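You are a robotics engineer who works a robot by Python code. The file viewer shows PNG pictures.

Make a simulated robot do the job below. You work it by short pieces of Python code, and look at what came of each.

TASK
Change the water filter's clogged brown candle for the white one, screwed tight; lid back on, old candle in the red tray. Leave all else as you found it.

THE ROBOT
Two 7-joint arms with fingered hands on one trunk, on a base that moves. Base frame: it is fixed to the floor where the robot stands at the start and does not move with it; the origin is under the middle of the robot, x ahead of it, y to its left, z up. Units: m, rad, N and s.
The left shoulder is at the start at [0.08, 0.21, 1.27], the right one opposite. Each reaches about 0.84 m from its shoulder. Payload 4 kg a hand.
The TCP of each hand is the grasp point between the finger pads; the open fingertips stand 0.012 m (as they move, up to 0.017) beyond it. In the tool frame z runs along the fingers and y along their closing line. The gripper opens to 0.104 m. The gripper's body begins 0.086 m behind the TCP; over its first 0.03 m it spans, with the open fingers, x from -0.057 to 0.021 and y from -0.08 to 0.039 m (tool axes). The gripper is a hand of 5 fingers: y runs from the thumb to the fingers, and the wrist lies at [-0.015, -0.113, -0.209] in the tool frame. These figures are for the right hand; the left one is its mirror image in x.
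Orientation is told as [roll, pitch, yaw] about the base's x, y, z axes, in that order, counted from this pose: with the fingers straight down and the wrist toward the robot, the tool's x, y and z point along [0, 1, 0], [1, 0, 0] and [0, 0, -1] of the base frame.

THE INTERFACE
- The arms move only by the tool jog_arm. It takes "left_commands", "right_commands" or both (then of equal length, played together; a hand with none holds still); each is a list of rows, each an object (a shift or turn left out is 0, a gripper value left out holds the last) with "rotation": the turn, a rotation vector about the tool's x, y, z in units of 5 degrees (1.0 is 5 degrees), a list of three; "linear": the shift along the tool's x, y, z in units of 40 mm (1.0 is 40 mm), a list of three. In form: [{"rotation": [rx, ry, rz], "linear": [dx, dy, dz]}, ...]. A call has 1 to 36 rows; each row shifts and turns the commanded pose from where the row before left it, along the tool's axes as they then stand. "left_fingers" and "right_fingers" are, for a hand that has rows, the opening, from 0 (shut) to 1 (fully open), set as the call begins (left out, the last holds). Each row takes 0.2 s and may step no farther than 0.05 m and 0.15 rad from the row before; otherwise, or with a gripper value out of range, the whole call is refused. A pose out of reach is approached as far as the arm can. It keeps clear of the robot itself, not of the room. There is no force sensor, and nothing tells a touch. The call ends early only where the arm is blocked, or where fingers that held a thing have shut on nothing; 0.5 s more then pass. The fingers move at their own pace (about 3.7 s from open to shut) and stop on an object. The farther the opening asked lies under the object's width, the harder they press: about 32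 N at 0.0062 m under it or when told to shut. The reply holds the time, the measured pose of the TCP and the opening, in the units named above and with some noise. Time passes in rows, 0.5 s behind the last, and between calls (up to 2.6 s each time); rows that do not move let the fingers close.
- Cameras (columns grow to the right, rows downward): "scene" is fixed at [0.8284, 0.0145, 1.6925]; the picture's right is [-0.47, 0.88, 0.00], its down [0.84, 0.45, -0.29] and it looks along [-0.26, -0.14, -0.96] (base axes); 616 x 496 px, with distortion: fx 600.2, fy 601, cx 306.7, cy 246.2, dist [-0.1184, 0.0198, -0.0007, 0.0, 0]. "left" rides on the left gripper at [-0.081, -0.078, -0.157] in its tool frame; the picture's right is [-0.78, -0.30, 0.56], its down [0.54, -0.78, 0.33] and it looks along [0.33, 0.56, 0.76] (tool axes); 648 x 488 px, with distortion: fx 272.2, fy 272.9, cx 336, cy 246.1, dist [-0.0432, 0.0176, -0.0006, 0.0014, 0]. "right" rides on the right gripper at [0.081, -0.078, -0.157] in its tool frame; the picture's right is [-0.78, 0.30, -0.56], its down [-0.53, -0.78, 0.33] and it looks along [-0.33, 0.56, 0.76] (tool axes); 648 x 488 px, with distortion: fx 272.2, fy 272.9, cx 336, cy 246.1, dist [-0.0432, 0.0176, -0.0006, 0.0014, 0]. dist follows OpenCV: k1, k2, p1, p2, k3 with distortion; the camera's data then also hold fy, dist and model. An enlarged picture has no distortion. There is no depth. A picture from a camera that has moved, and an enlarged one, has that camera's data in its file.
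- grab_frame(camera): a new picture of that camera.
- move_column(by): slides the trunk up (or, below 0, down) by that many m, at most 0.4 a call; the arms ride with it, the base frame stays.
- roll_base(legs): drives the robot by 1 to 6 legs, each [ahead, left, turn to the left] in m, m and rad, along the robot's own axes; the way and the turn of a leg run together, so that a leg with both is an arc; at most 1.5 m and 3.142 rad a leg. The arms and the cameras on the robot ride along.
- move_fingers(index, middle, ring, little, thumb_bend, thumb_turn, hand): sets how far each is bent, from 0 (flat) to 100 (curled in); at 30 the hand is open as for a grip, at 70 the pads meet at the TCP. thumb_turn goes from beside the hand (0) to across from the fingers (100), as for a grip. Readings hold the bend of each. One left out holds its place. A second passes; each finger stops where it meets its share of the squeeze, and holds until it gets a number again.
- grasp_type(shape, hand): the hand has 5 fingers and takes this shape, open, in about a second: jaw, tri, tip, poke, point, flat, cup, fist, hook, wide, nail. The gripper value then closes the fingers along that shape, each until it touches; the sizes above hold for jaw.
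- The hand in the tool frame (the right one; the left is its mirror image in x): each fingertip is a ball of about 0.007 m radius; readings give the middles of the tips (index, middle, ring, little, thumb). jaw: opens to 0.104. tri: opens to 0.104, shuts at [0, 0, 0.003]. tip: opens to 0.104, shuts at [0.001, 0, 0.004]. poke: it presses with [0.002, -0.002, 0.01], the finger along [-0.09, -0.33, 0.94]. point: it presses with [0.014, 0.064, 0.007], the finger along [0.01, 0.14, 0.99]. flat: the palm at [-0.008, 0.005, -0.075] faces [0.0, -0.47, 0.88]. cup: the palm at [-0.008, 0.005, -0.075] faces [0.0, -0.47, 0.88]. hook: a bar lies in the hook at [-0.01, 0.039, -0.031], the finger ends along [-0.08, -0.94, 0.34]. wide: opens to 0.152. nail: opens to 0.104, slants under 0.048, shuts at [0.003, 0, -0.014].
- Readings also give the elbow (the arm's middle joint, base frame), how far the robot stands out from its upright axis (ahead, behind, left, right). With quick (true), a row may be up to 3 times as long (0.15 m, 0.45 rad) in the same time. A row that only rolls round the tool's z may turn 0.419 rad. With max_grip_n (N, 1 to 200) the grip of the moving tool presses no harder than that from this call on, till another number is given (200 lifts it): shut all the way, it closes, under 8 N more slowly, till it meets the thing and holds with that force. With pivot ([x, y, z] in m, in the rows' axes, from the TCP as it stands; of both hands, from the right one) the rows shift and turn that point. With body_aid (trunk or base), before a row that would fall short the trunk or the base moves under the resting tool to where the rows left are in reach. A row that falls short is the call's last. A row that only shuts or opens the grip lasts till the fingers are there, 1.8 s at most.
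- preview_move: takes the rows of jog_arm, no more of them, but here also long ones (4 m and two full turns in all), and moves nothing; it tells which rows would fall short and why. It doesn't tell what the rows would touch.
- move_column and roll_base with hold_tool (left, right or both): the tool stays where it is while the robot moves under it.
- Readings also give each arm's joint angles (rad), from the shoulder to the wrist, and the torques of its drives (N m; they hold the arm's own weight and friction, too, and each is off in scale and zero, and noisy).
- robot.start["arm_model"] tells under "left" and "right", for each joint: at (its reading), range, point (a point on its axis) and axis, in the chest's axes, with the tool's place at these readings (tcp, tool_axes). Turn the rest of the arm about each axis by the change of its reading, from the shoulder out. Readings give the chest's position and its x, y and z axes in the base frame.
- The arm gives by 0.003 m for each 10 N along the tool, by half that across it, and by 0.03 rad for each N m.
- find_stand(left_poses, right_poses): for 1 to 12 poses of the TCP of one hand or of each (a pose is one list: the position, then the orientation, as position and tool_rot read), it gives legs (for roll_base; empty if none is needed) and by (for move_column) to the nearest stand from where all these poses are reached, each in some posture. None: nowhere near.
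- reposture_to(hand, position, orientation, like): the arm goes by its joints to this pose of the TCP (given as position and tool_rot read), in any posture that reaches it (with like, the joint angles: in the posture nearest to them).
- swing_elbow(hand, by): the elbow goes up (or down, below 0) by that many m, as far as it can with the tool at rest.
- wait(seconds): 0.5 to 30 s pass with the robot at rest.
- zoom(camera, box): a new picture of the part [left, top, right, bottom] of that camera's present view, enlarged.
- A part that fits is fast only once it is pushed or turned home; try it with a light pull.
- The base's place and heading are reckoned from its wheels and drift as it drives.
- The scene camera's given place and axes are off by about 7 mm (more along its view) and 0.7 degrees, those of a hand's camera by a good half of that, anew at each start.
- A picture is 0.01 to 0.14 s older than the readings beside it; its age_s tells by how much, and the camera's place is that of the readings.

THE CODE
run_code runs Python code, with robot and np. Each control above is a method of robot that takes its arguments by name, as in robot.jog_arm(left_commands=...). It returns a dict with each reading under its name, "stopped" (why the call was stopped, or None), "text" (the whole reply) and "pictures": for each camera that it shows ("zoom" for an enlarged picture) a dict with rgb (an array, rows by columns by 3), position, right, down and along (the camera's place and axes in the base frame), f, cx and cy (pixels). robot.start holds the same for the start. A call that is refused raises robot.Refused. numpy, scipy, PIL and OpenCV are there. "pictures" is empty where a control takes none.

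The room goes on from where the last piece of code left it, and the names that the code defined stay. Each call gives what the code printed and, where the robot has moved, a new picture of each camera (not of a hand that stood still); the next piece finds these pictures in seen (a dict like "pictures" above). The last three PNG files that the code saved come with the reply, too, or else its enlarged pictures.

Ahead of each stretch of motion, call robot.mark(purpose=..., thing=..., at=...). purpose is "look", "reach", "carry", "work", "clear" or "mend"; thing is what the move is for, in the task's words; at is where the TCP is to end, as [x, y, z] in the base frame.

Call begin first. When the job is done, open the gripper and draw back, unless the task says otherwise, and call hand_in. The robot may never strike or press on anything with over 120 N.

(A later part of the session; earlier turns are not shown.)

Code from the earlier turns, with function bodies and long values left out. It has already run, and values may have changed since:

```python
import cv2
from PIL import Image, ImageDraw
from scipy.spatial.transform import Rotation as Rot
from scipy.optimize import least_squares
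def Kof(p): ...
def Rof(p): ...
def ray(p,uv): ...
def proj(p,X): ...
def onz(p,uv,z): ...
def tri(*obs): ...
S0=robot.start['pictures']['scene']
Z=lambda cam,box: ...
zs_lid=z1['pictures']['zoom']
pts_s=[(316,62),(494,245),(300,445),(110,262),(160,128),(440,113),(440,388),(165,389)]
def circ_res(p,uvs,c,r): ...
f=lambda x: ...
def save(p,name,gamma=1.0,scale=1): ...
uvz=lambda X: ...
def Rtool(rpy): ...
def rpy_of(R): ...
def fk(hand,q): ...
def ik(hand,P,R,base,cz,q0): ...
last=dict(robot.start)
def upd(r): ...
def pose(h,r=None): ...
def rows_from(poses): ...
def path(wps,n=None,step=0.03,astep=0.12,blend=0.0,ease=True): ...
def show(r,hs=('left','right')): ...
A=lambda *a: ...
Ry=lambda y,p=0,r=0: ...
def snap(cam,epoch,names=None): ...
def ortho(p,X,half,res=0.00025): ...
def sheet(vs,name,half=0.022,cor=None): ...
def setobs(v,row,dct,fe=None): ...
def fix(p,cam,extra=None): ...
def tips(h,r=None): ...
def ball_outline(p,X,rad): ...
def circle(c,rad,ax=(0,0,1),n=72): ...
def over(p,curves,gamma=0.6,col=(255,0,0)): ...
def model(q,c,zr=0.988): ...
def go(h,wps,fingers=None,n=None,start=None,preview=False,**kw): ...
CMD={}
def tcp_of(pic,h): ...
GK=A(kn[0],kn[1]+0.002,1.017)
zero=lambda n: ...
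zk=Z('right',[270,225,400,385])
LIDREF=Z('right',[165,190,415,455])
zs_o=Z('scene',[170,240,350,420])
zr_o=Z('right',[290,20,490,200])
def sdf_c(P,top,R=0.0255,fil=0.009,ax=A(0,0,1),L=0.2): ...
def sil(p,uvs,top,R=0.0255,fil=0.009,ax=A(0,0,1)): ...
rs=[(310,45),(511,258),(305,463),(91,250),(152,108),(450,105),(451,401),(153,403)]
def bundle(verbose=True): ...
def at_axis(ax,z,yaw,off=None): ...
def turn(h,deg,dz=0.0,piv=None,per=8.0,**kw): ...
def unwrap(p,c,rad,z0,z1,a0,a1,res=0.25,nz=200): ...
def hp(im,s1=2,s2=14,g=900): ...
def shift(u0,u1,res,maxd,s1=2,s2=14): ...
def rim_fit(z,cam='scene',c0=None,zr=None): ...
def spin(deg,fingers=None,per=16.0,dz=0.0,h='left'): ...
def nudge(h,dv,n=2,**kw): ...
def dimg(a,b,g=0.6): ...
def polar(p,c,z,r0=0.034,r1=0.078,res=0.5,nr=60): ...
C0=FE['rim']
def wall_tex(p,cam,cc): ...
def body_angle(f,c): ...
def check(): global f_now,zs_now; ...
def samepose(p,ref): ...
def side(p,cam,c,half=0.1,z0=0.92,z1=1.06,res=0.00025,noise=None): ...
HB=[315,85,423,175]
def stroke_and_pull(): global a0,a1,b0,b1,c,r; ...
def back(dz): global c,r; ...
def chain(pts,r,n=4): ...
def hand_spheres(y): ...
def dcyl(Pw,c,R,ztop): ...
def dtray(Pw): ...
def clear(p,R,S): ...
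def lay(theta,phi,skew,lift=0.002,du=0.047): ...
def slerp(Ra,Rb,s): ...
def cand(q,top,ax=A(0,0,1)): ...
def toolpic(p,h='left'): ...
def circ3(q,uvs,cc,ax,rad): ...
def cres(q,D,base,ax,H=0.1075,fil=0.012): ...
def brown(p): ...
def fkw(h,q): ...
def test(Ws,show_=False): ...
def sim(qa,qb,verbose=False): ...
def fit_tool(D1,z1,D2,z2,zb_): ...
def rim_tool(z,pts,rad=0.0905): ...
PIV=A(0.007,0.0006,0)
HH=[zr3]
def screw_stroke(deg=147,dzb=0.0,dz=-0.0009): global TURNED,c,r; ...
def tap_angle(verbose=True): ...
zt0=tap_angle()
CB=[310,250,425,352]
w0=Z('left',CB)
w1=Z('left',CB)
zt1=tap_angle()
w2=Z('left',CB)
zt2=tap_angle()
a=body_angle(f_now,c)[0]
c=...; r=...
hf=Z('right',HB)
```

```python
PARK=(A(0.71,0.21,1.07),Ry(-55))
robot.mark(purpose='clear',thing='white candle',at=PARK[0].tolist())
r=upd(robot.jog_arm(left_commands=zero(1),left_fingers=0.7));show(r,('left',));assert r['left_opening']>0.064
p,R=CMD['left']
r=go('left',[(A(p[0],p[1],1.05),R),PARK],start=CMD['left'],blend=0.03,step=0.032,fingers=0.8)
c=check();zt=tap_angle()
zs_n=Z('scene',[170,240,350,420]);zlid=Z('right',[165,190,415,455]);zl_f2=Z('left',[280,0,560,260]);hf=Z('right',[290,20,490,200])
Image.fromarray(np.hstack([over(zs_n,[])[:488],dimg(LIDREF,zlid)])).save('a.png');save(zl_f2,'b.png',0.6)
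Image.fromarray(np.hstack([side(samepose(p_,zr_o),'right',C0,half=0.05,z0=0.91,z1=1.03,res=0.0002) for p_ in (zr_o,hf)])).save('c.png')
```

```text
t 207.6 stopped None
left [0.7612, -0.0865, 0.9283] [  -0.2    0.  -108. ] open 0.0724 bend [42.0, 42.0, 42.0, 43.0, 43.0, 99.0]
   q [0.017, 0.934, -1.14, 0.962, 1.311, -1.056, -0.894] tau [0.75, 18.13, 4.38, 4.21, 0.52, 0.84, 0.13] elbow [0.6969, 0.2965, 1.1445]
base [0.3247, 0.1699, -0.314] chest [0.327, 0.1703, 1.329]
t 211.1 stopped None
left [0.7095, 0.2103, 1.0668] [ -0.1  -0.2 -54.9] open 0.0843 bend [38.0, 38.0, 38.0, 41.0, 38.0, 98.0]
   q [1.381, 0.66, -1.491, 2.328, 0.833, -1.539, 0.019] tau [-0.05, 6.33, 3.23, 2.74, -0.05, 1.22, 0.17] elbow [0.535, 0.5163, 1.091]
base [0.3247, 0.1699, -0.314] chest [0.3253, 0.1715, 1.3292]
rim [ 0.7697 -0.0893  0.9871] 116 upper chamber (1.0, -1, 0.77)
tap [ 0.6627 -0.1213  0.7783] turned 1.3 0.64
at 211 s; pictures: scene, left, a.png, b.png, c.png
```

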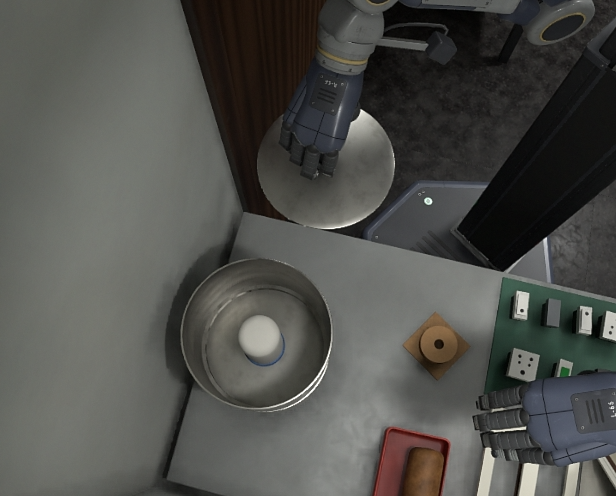

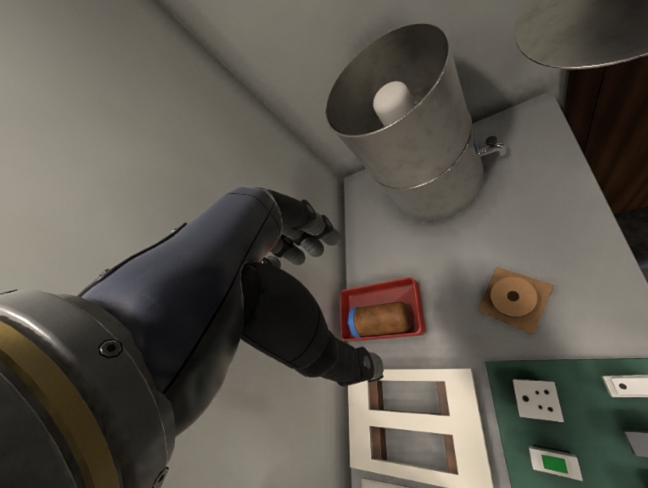

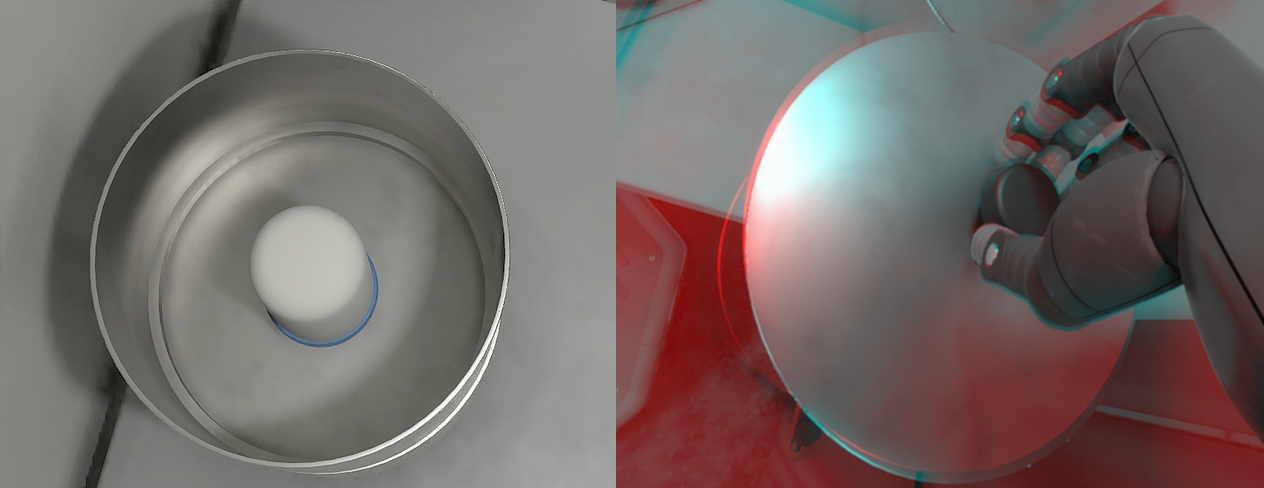

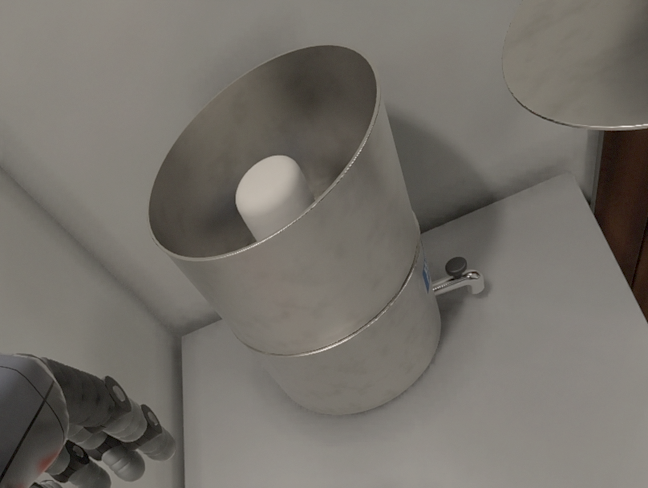

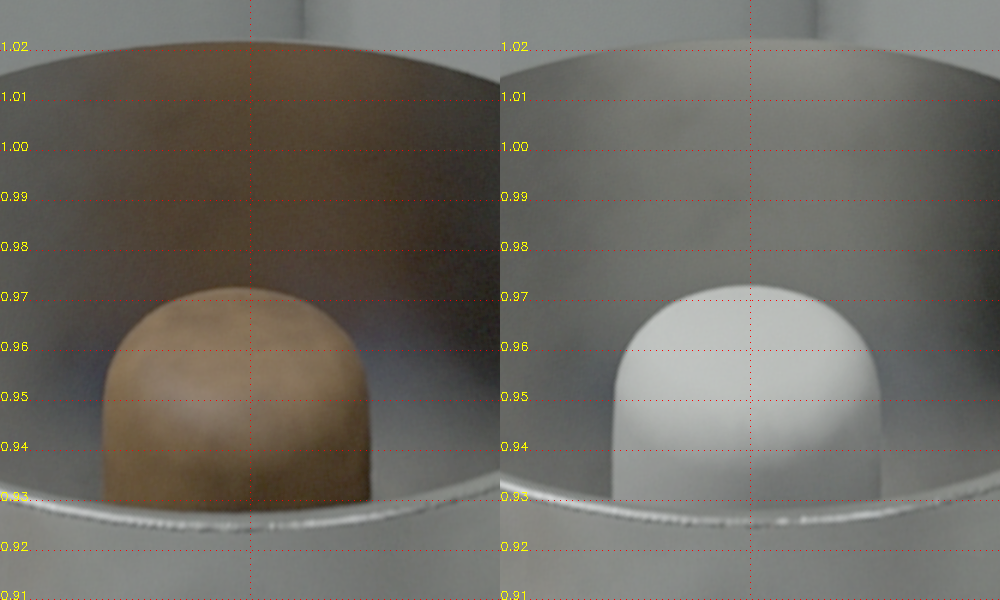

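```python
save(LIDREF,'a.png',0.55,2);save(zlid,'b.png',0.55,2)
zs_l=Z('scene',[245,95,410,240]);zl_l=Z('left',[500,0,648,100]);zk2=Z('right',[270,225,400,385])
Image.fromarray(np.vstack([np.hstack([cv2.copyMakeBorder(over(zs_l,[])[:488],0,0,0,32,0),over(zl_l,[])]),np.hstack([over(zk,[]),over(zk2,[])])])).save('c.png');print(last['right_fingertips'])
```

```text
[[0.0067, 0.0156, 0.004], [-0.0113, 0.0192, 0.0043], [-0.0265, 0.011, 0.0], [-0.041, 0.0134, -0.0131], [-0.0003, -0.0199, 0.0032]]
at 211 s; pictures: a.png, b.png, c.png
```

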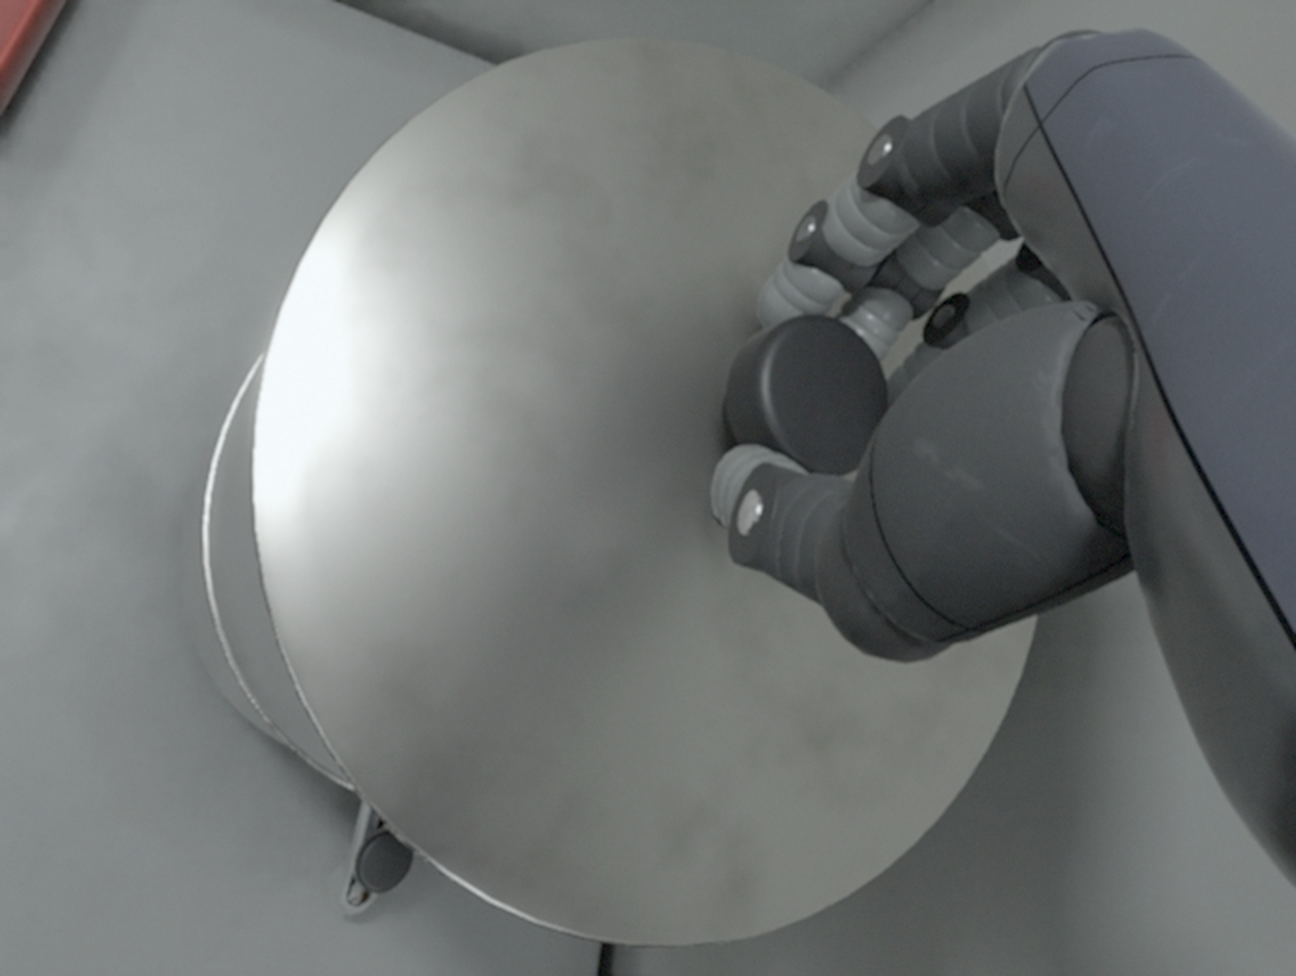

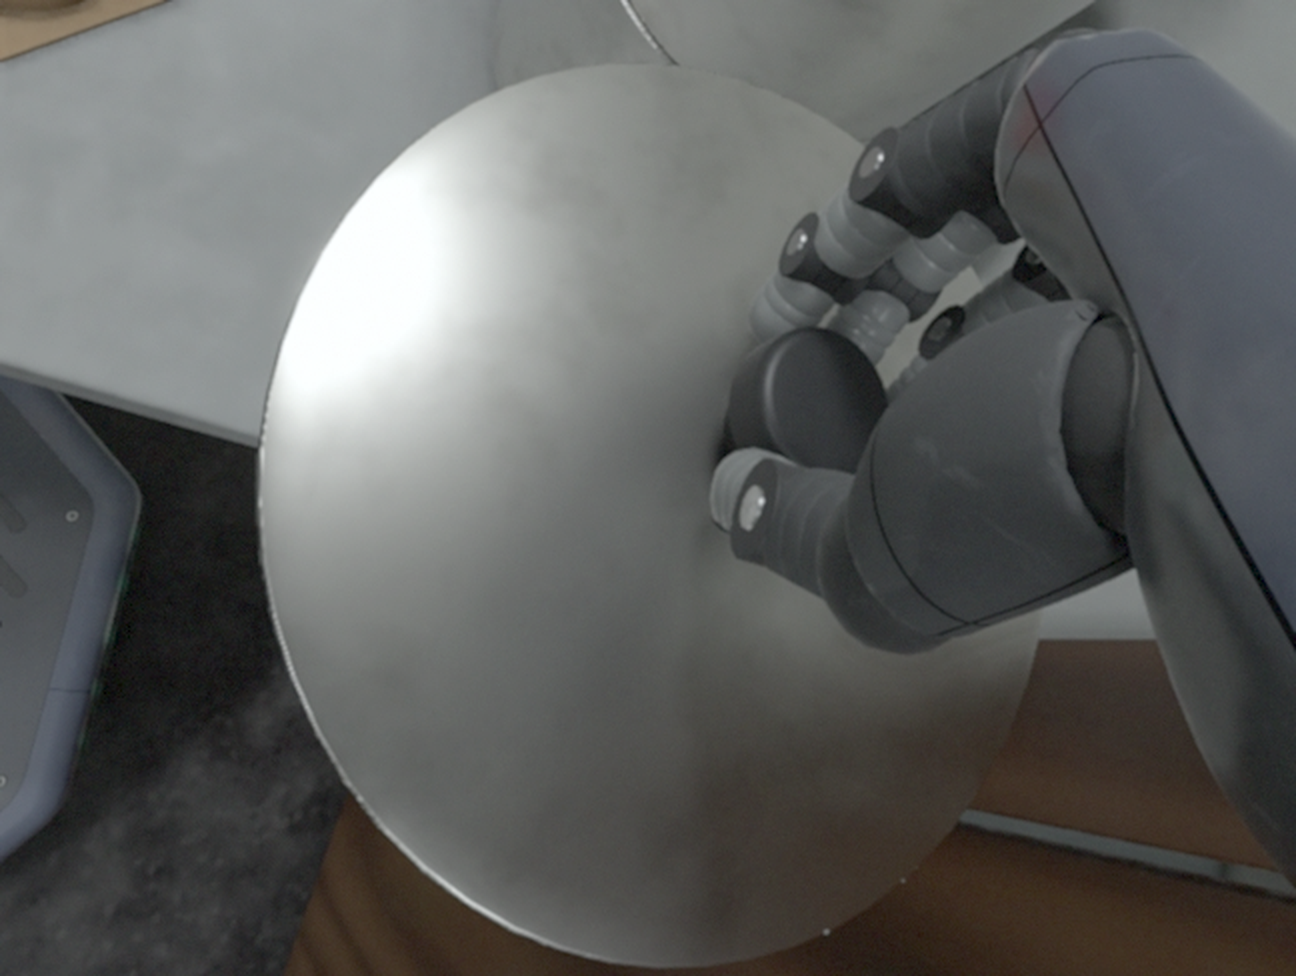

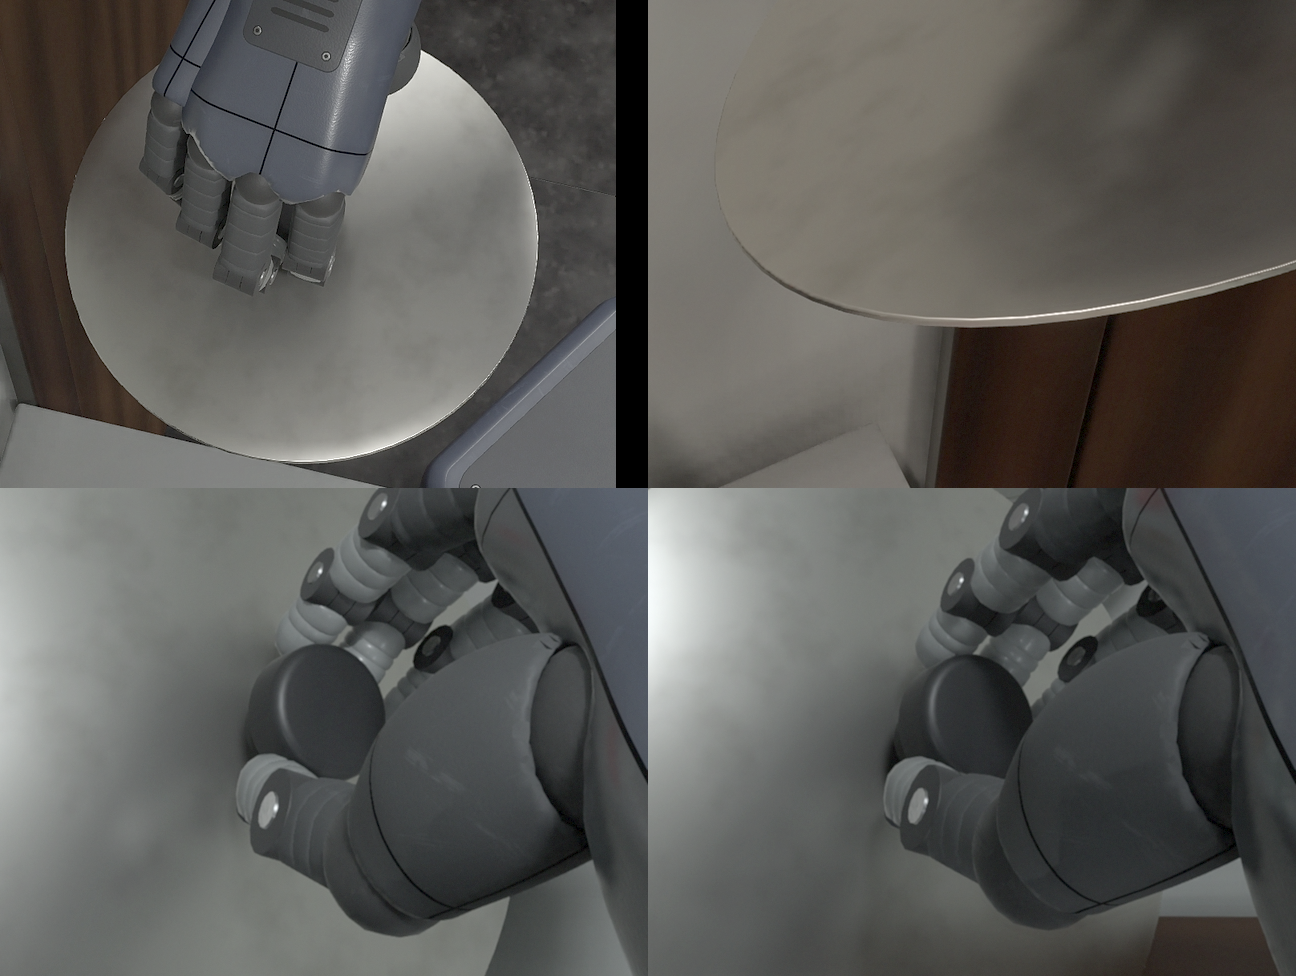

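```python
e0=np.array([(635,37),(500,64),(400,130),(310,245),(264,360),(252,480),(275,625),(345,775),(450,875),(560,930),(660,945),(800,920),(900,858),(985,750),(1036,618),(750,54),(840,99)])/2-0.25
e1=np.array([(635,63),(500,89),(400,155),(310,272),(266,400),(257,500),(280,650),(345,783),(450,892),(560,950),(680,968),(826,932),(905,878),(980,785),(1036,650),(750,82),(850,137)])/2-0.25
def lid_fit(z,e,rad=None,x0=None):
    q=toolpic(z,'right')
    def f(x):
        ax=A(x[3],x[4],1);ax/=np.linalg.norm(ax);return circ3(q,e,x[:3],ax,0.0915)
    s=least_squares(f,[0,0,0.028,0,0],x_scale=[.001,.001,.001,.01,.01]);print(s.x,np.degrees(s.x[3:]),(s.fun*1e3).round(1));return s.x
x0=lid_fit(LIDREF,e0);x1=lid_fit(zlid,e1)
n0=A(x0[3],x0[4],1);n0/=np.linalg.norm(n0);n1=A(x1[3],x1[4],1);n1/=np.linalg.norm(n1)
dR=Rot.from_rotvec(np.cross(n1,n0)).as_matrix()
RL=Ry(0)@dR
PL=GK+Ry(0)@x0[:3]+(c-C0)-RL@x1[:3]
print(GK,PL,np.degrees(rpy_of(RL)),c-C0)
WL=[(A(0.565,-0.115,1.06),slerp(Ry(5),RL,0.6)),(PL+A(-0.02,0,0.04),RL),(PL+A(0,0,0.02),RL)]
print(robot.preview_move(right_commands=rows_from(path([CMD['right']]+WL,blend=0.02,step=0.025)))['text'][:100])
```

```text
[-0.0024  0.0003  0.0255  0.0026  0.0035] [0.1512 0.1999] [-0.2  0.1 -0.2 -0.2  0.3  0.1 -0.1  0.3 -0.2 -0.1 -0.2  0.1  0.3 -0.1
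 -0.1  0.3 -0.1]
[-0.0048 -0.0019  0.0283 -0.015  -0.0446] [-0.8599 -2.5547] [ 0.   0.2 -0.2 -0.1 -0.   0.   0.2  0.1 -0.  -0.  -0.   0.   0.  -0.3
  0.3  0.4 -0.4]
[ 0.766  -0.0877  1.017 ] [ 0.7685 -0.0855  1.02  ] [ 1.0108 -2.7513 -0.028 ] [0.0016 0.0003 0.    ]
every row is in reach
right fingertips at the last pose, as now bent (base frame): [[0.785, -0.08, 1
at 211 s; pictures: scene
```

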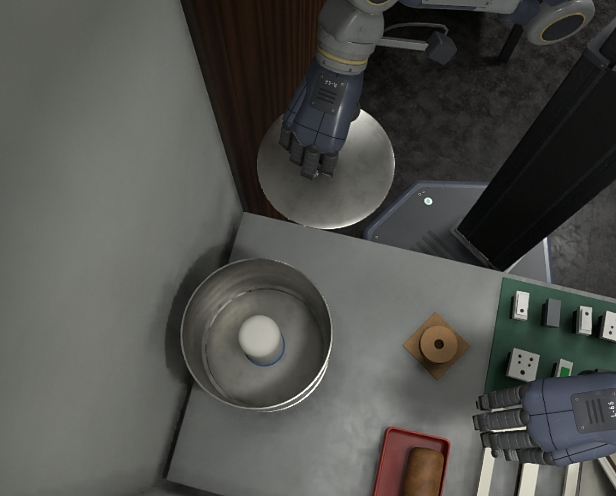

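```python
robot.mark(purpose='carry',thing='filter lid',at=PL.tolist())
r=go('right',WL,start=CMD['right'],blend=0.02,step=0.025);print(WL[-1][0],r['right_fingertips'])
zlid2=Z('right',[165,190,415,455]);zs_l2=Z('scene',[160,230,360,430]);zl_l2=Z('left',[305,0,485,150])
Image.fromarray(dimg(zlid,zlid2)).save('a.png');save(zs_l2,'b.png',0.6,2);save(zl_l2,'c.png',0.6,2)
```

```text
t 214.2 stopped None
right [0.7702, -0.0856, 1.043] [ 1.  -2.6  0.1] open 0.0176 bend [64.0, 60.0, 67.0, 68.0, 61.0, 100.0]
   q [0.007, 0.38, -0.183, 1.876, 0.162, -1.559, -0.065] tau [0.38, 9.82, 0.51, 5.83, 0.16, 1.13, -0.09] elbow [0.425, -0.0858, 1.0434]
base [0.3247, 0.1699, -0.314] chest [0.3273, 0.1717, 1.3289]
[ 0.7685 -0.0855  1.04  ] [[0.0062, 0.0144, 0.0044], [-0.0126, 0.0195, 0.0038], [-0.0265, 0.011, 0.0], [-0.041, 0.0134, -0.0131], [0.0011, -0.018, 0.0036]]
at 214 s; pictures: scene, right, a.png, b.png, c.png
```

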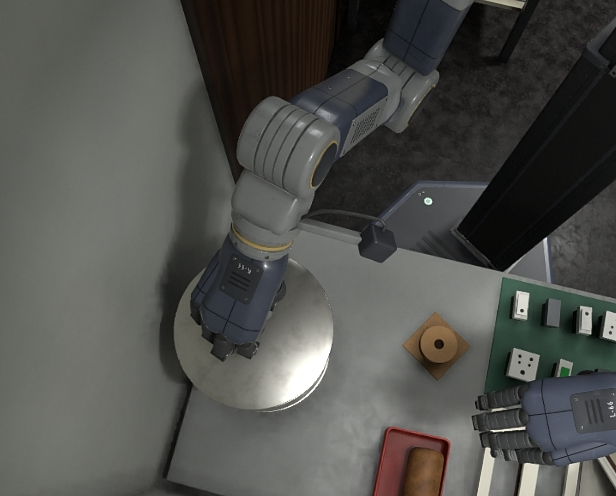

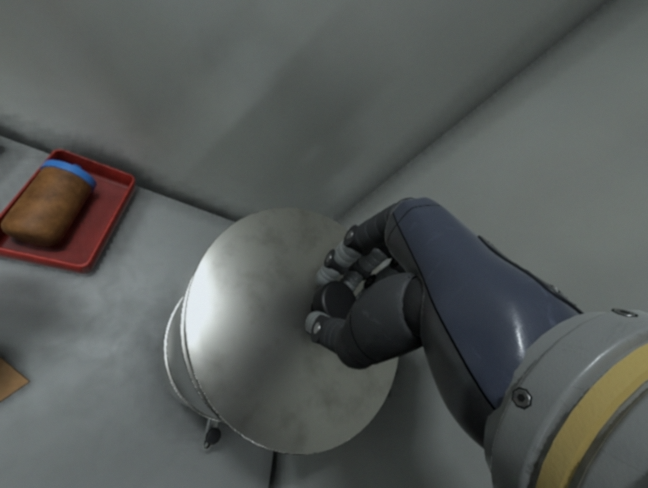

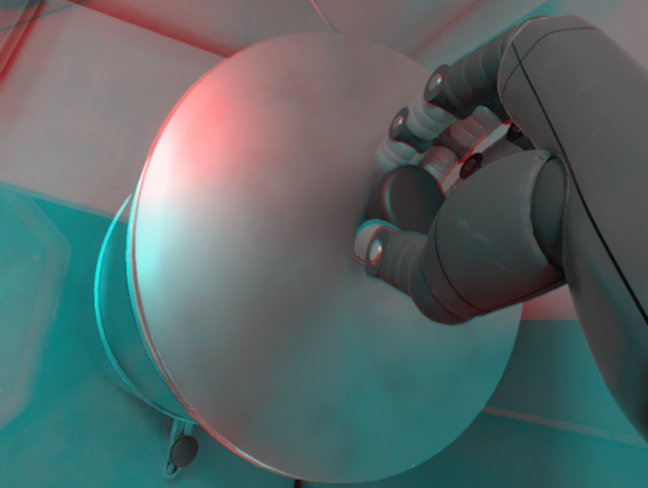

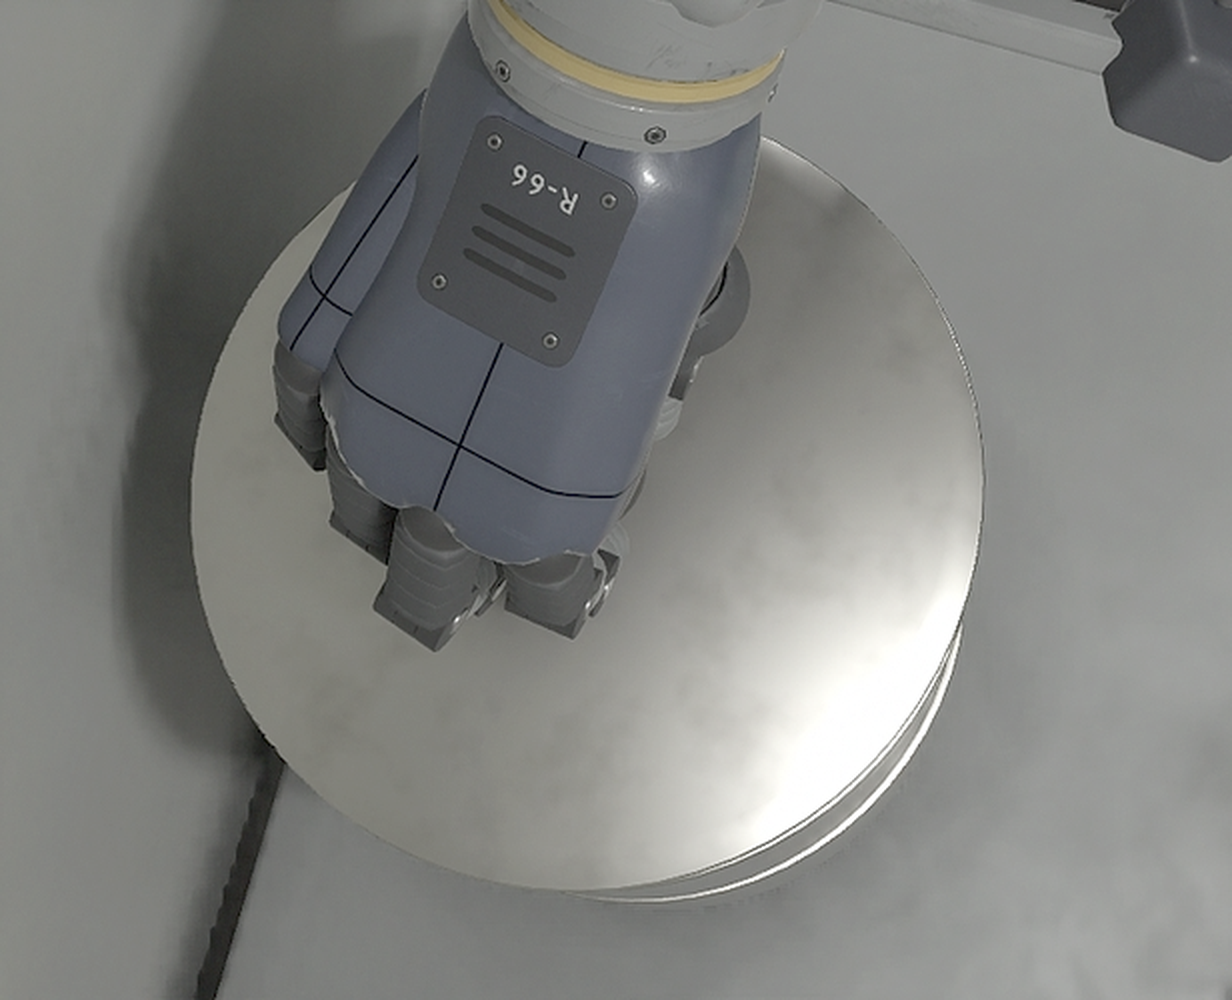

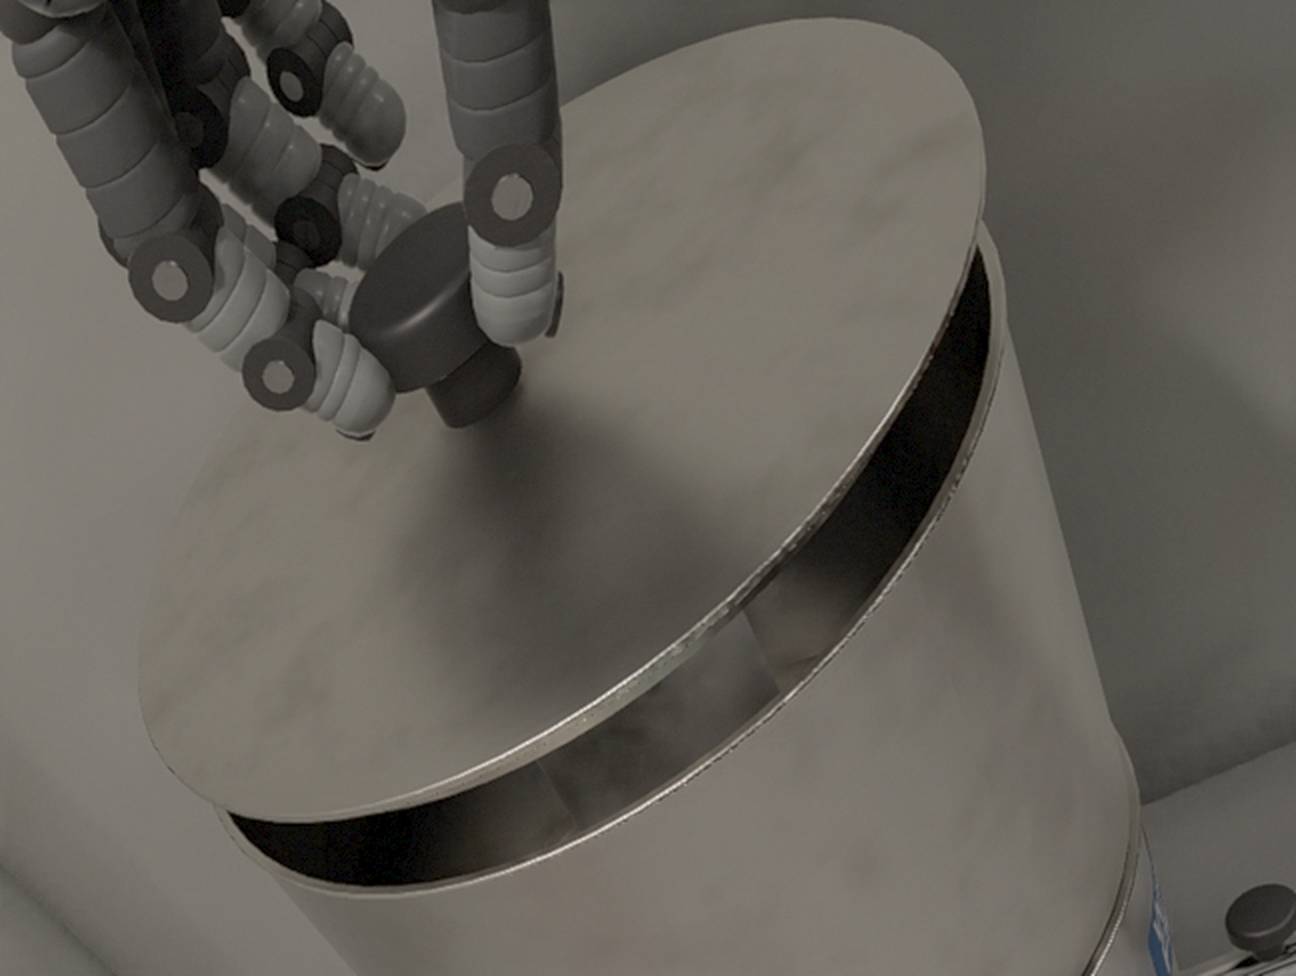

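```python
ls=np.array([(775,143),(880,220),(955,340),(986,490),(955,635),(880,750),(760,842),(580,890),(400,845),(275,750),(205,610),(190,500),(230,335),(335,198)])/2-0.25
ll=np.array([(830,17),(935,50),(986,160),(965,280),(880,435),(740,600),(560,725),(400,798),(300,815),(190,785),(138,680),(185,500),(650,60)])/2-0.25
rl2=np.array([(1007,310),(985,420),(940,520),(860,632),(740,748),(560,851),(400,895),(280,880),(220,825),(995,250)])/2-0.25
qs=fix(zs_l2,'scene');ql=dict(fix(zl_l2,'left'))
s=least_squares(lambda x:circ_res(fix(zs_o,'scene'),rs,A(x[0],x[1],0.9875),x[2]),[0.768,-0.09,0.09]);cr_=A(*s.x[:2],0.9875)+(c-C0);print('rim',cr_,s.x)
s=least_squares(lambda x:np.r_[circ_res(ql,rl2,x,0.0905),0.15*(x-cr_)],cr_);print('rim by left',s.x,(s.fun*1e3).round(1));ql['position']=ql['position']+cr_-s.x
def f(x):
    ax=A(x[3],x[4],1);ax/=np.linalg.norm(ax);return np.r_[circ3(qs,ls,x[:3],ax,x[5]),0.5*circ3(ql,ll,x[:3],ax,x[5])]
s=least_squares(f,[0.768,-0.09,1.012,0,0,0.0915],x_scale=[.001,.001,.001,.01,.01,.001]);xl=s.x;print('lid',xl,np.degrees(xl[3:5]),(s.fun*1e3).round(1));print('offset',xl[:3]-cr_)
s=least_squares(lambda x:circ_res(fix(zs_lid,'scene'),pts_s,A(x[0],x[1],0.9895),x[2]),[0.768,-0.09,0.09]);print('lid at start',s.x)
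```

```text
rim [ 0.7694 -0.089   0.9875] [ 0.7678 -0.0893  0.0905]
rim by left [ 0.7694 -0.0886  0.9894] [ 0.  -0.3  0.2  0.6  0.9 -1.  -0.8  0.2  0.5 -0.3 -0.   0.1  0.3]
lid [ 0.7693 -0.0912  1.0111  0.0053 -0.0136  0.092 ] [ 0.3046 -0.778 ] [-0.5 -0.  -0.2  0.7  0.5 -0.2 -0.4  0.2 -0.5  0.6  0.1  0.3 -0.1 -0.3
  0.2  0.   0.   0.1 -0.   0.6 -0.5 -0.2 -0.1 -0.1 -0.1 -0.4  0.2]
offset [-0.0001 -0.0022  0.0236]
lid at start [ 0.7678 -0.0886  0.0921]
at 214 s; pictures: none, as the robot has not moved
```

```python
p,R=CMD['right'];p1=p+A(0,0.0025,-0.005);p2=p+A(0,0.0025,-0.024)
ps=[(p,R),(p1,R)]+[(p1+(p2-p1)*s,R) for s in(0.25,0.5,0.7,0.87,1)]
robot.mark(purpose='carry',thing='filter lid',at=p2.tolist())
r=upd(robot.jog_arm(right_commands=rows_from(ps)));show(r,('right',));CMD['right']=ps[-1];print(p2,r['right_fingertips'])
zl_l3=Z('left',[305,0,485,150]);save(zl_l3,'c.png',0.6,2)
```

```text
t 215.6 stopped None
right [0.7696, -0.0826, 1.0224] [ 1.  -2.7  0.1] open 0.0179 bend [64.0, 60.0, 67.0, 68.0, 61.0, 100.0]
   q [0.005, 0.323, -0.188, 1.852, 0.15, -1.477, -0.073] tau [0.63, 7.44, 0.38, 4.14, -0.03, 0.53, -0.14] elbow [0.407, -0.0789, 1.0389]
base [0.3247, 0.1699, -0.314] chest [0.3267, 0.172, 1.3305]
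[ 0.7685 -0.083   1.016 ] [[0.0072, 0.0136, 0.0041], [-0.0126, 0.0195, 0.0038], [-0.0265, 0.011, 0.0], [-0.041, 0.0134, -0.0131], [0.0004, -0.0177, 0.0024]]
at 216 s; pictures: scene, right, c.png
```

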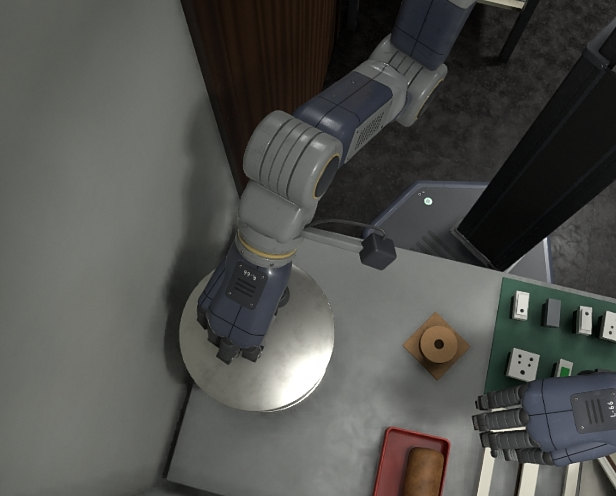

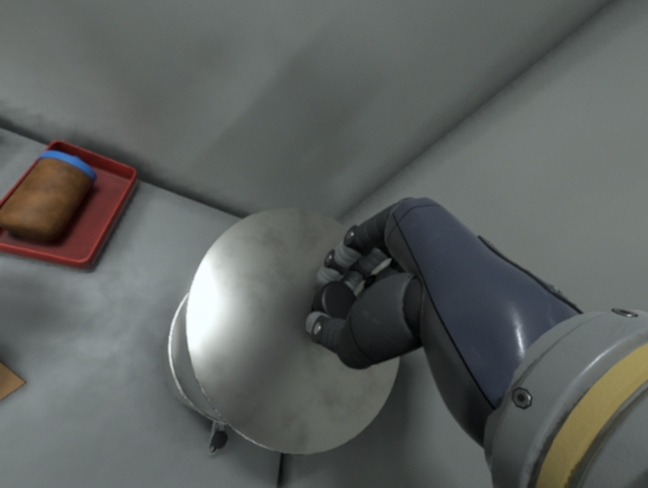

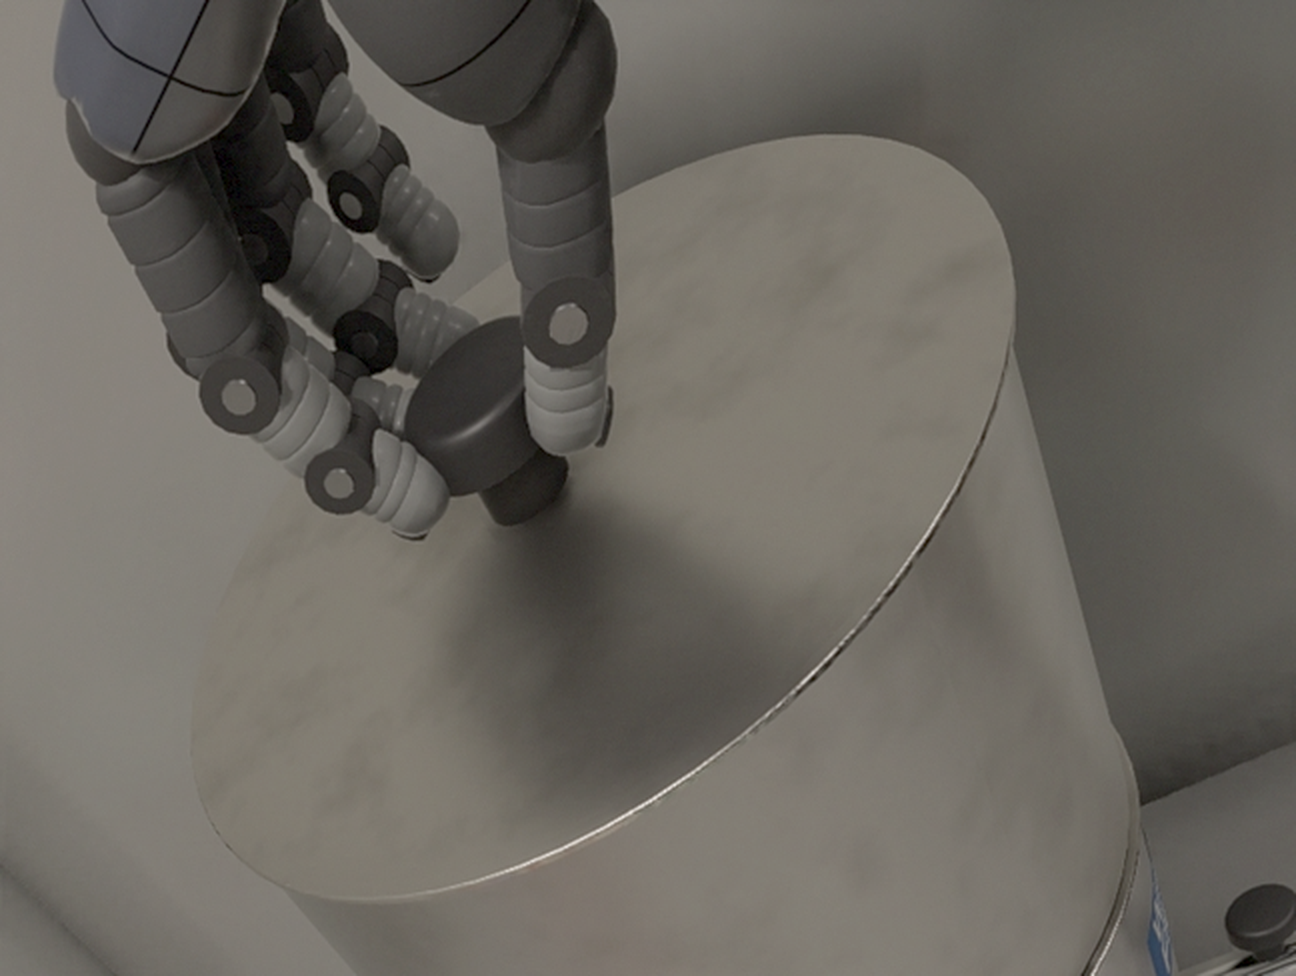

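```python
END=A(0.62,-0.10,1.08)
robot.mark(purpose='clear',thing='filter lid',at=END.tolist())
r=upd(robot.jog_arm(right_commands=zero(1),right_fingers=0.47));show(r,('right',));assert r['right_opening']>0.042
p,R=CMD['right']
r=go('right',[(p+A(0,0,0.05),R),(END,Ry(0))],start=CMD['right'],blend=0.02,fingers=0.8)
zs_e=Z('scene',[160,230,360,430]);zl_e=Z('left',[305,0,525,235]);zr_e=Z('right',[180,100,420,340]);S1=robot.grab_frame(camera='scene')['pictures']['scene'];zt_e=Z('left',[325,262,445,352])
Image.fromarray(np.hstack([dimg(S0,S1),dimg(zs_lid,zs_e)[:496]])).save('a.png')
Image.fromarray(np.hstack([over(zl_e,[]),over(zr_e,[])])).save('b.png');save(zt_e,'c.png',0.6)
```

```text
t 217.8 stopped None
right [0.7691, -0.0833, 1.0184] [ 1.  -2.6  0.2] open 0.0483 bend [51.0, 51.0, 51.0, 51.0, 51.0, 100.0]
   q [0.007, 0.316, -0.188, 1.852, 0.148, -1.471, -0.075] tau [0.28, 8.83, 0.3, 5.48, 0.13, 0.86, -0.09] elbow [0.407, -0.0774, 1.0378]
base [0.3247, 0.1699, -0.314] chest [0.3272, 0.1718, 1.3304]
t 219.8 stopped None
right [0.6215, -0.1009, 1.0827] [-0.1 -0.2 -0.1] open 0.0844 bend [38.0, 38.0, 38.0, 39.0, 38.0, 98.0]
   q [0.14, 0.171, -0.101, 2.389, 0.237, -1.927, -0.19] tau [0.05, 5.96, -0.07, 3.13, 0.11, 0.71, -0.05] elbow [0.3637, -0.0671, 1.0317]
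base [0.3247, 0.1699, -0.314] chest [0.3266, 0.1718, 1.3304]
at 220 s; pictures: scene, right, a.png, b.png, c.png
```

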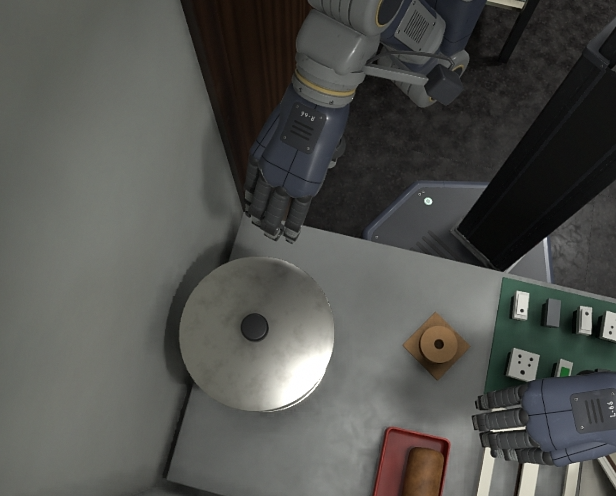

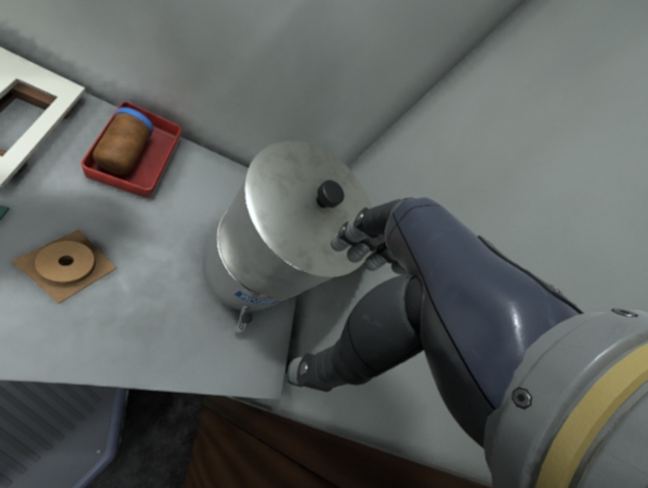

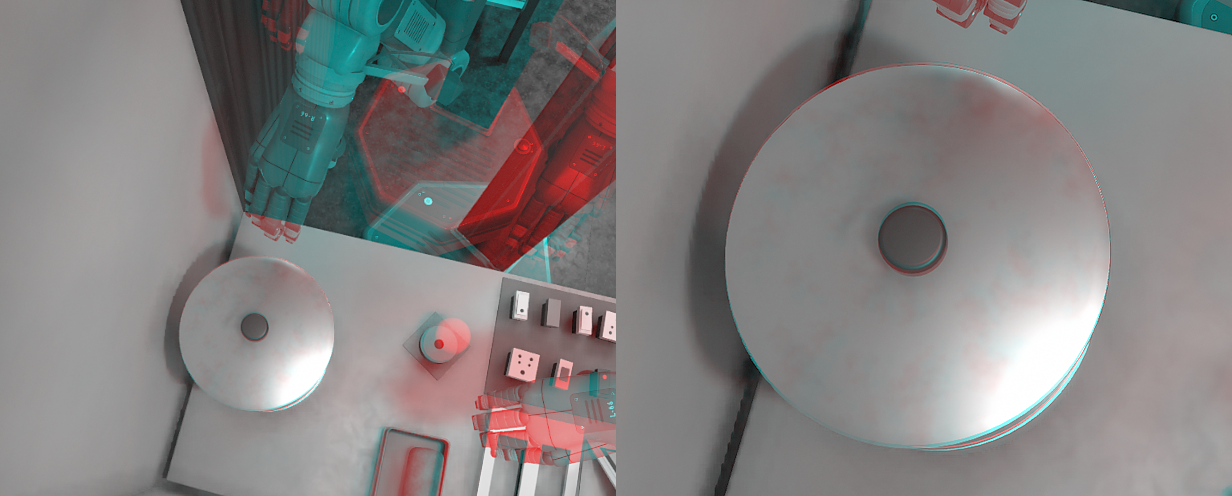

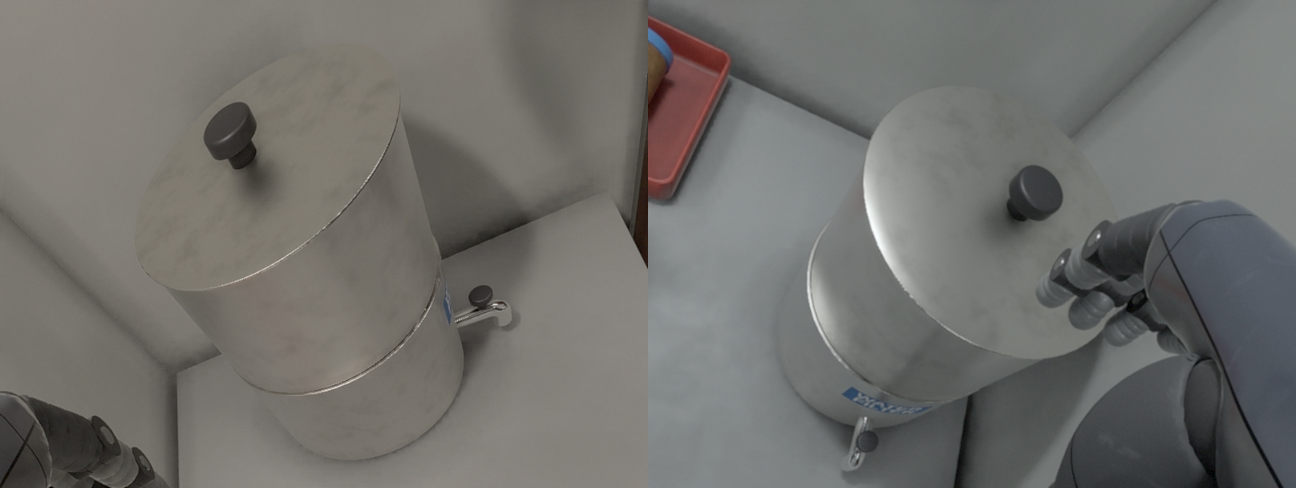

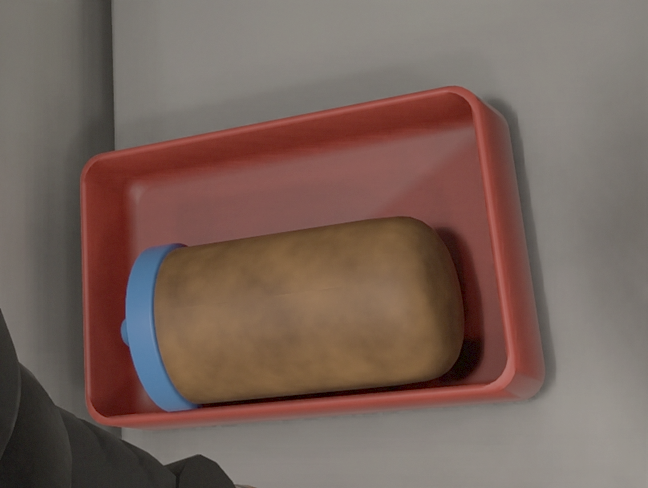

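Request:
hand_in()

```text
Handed in.
```

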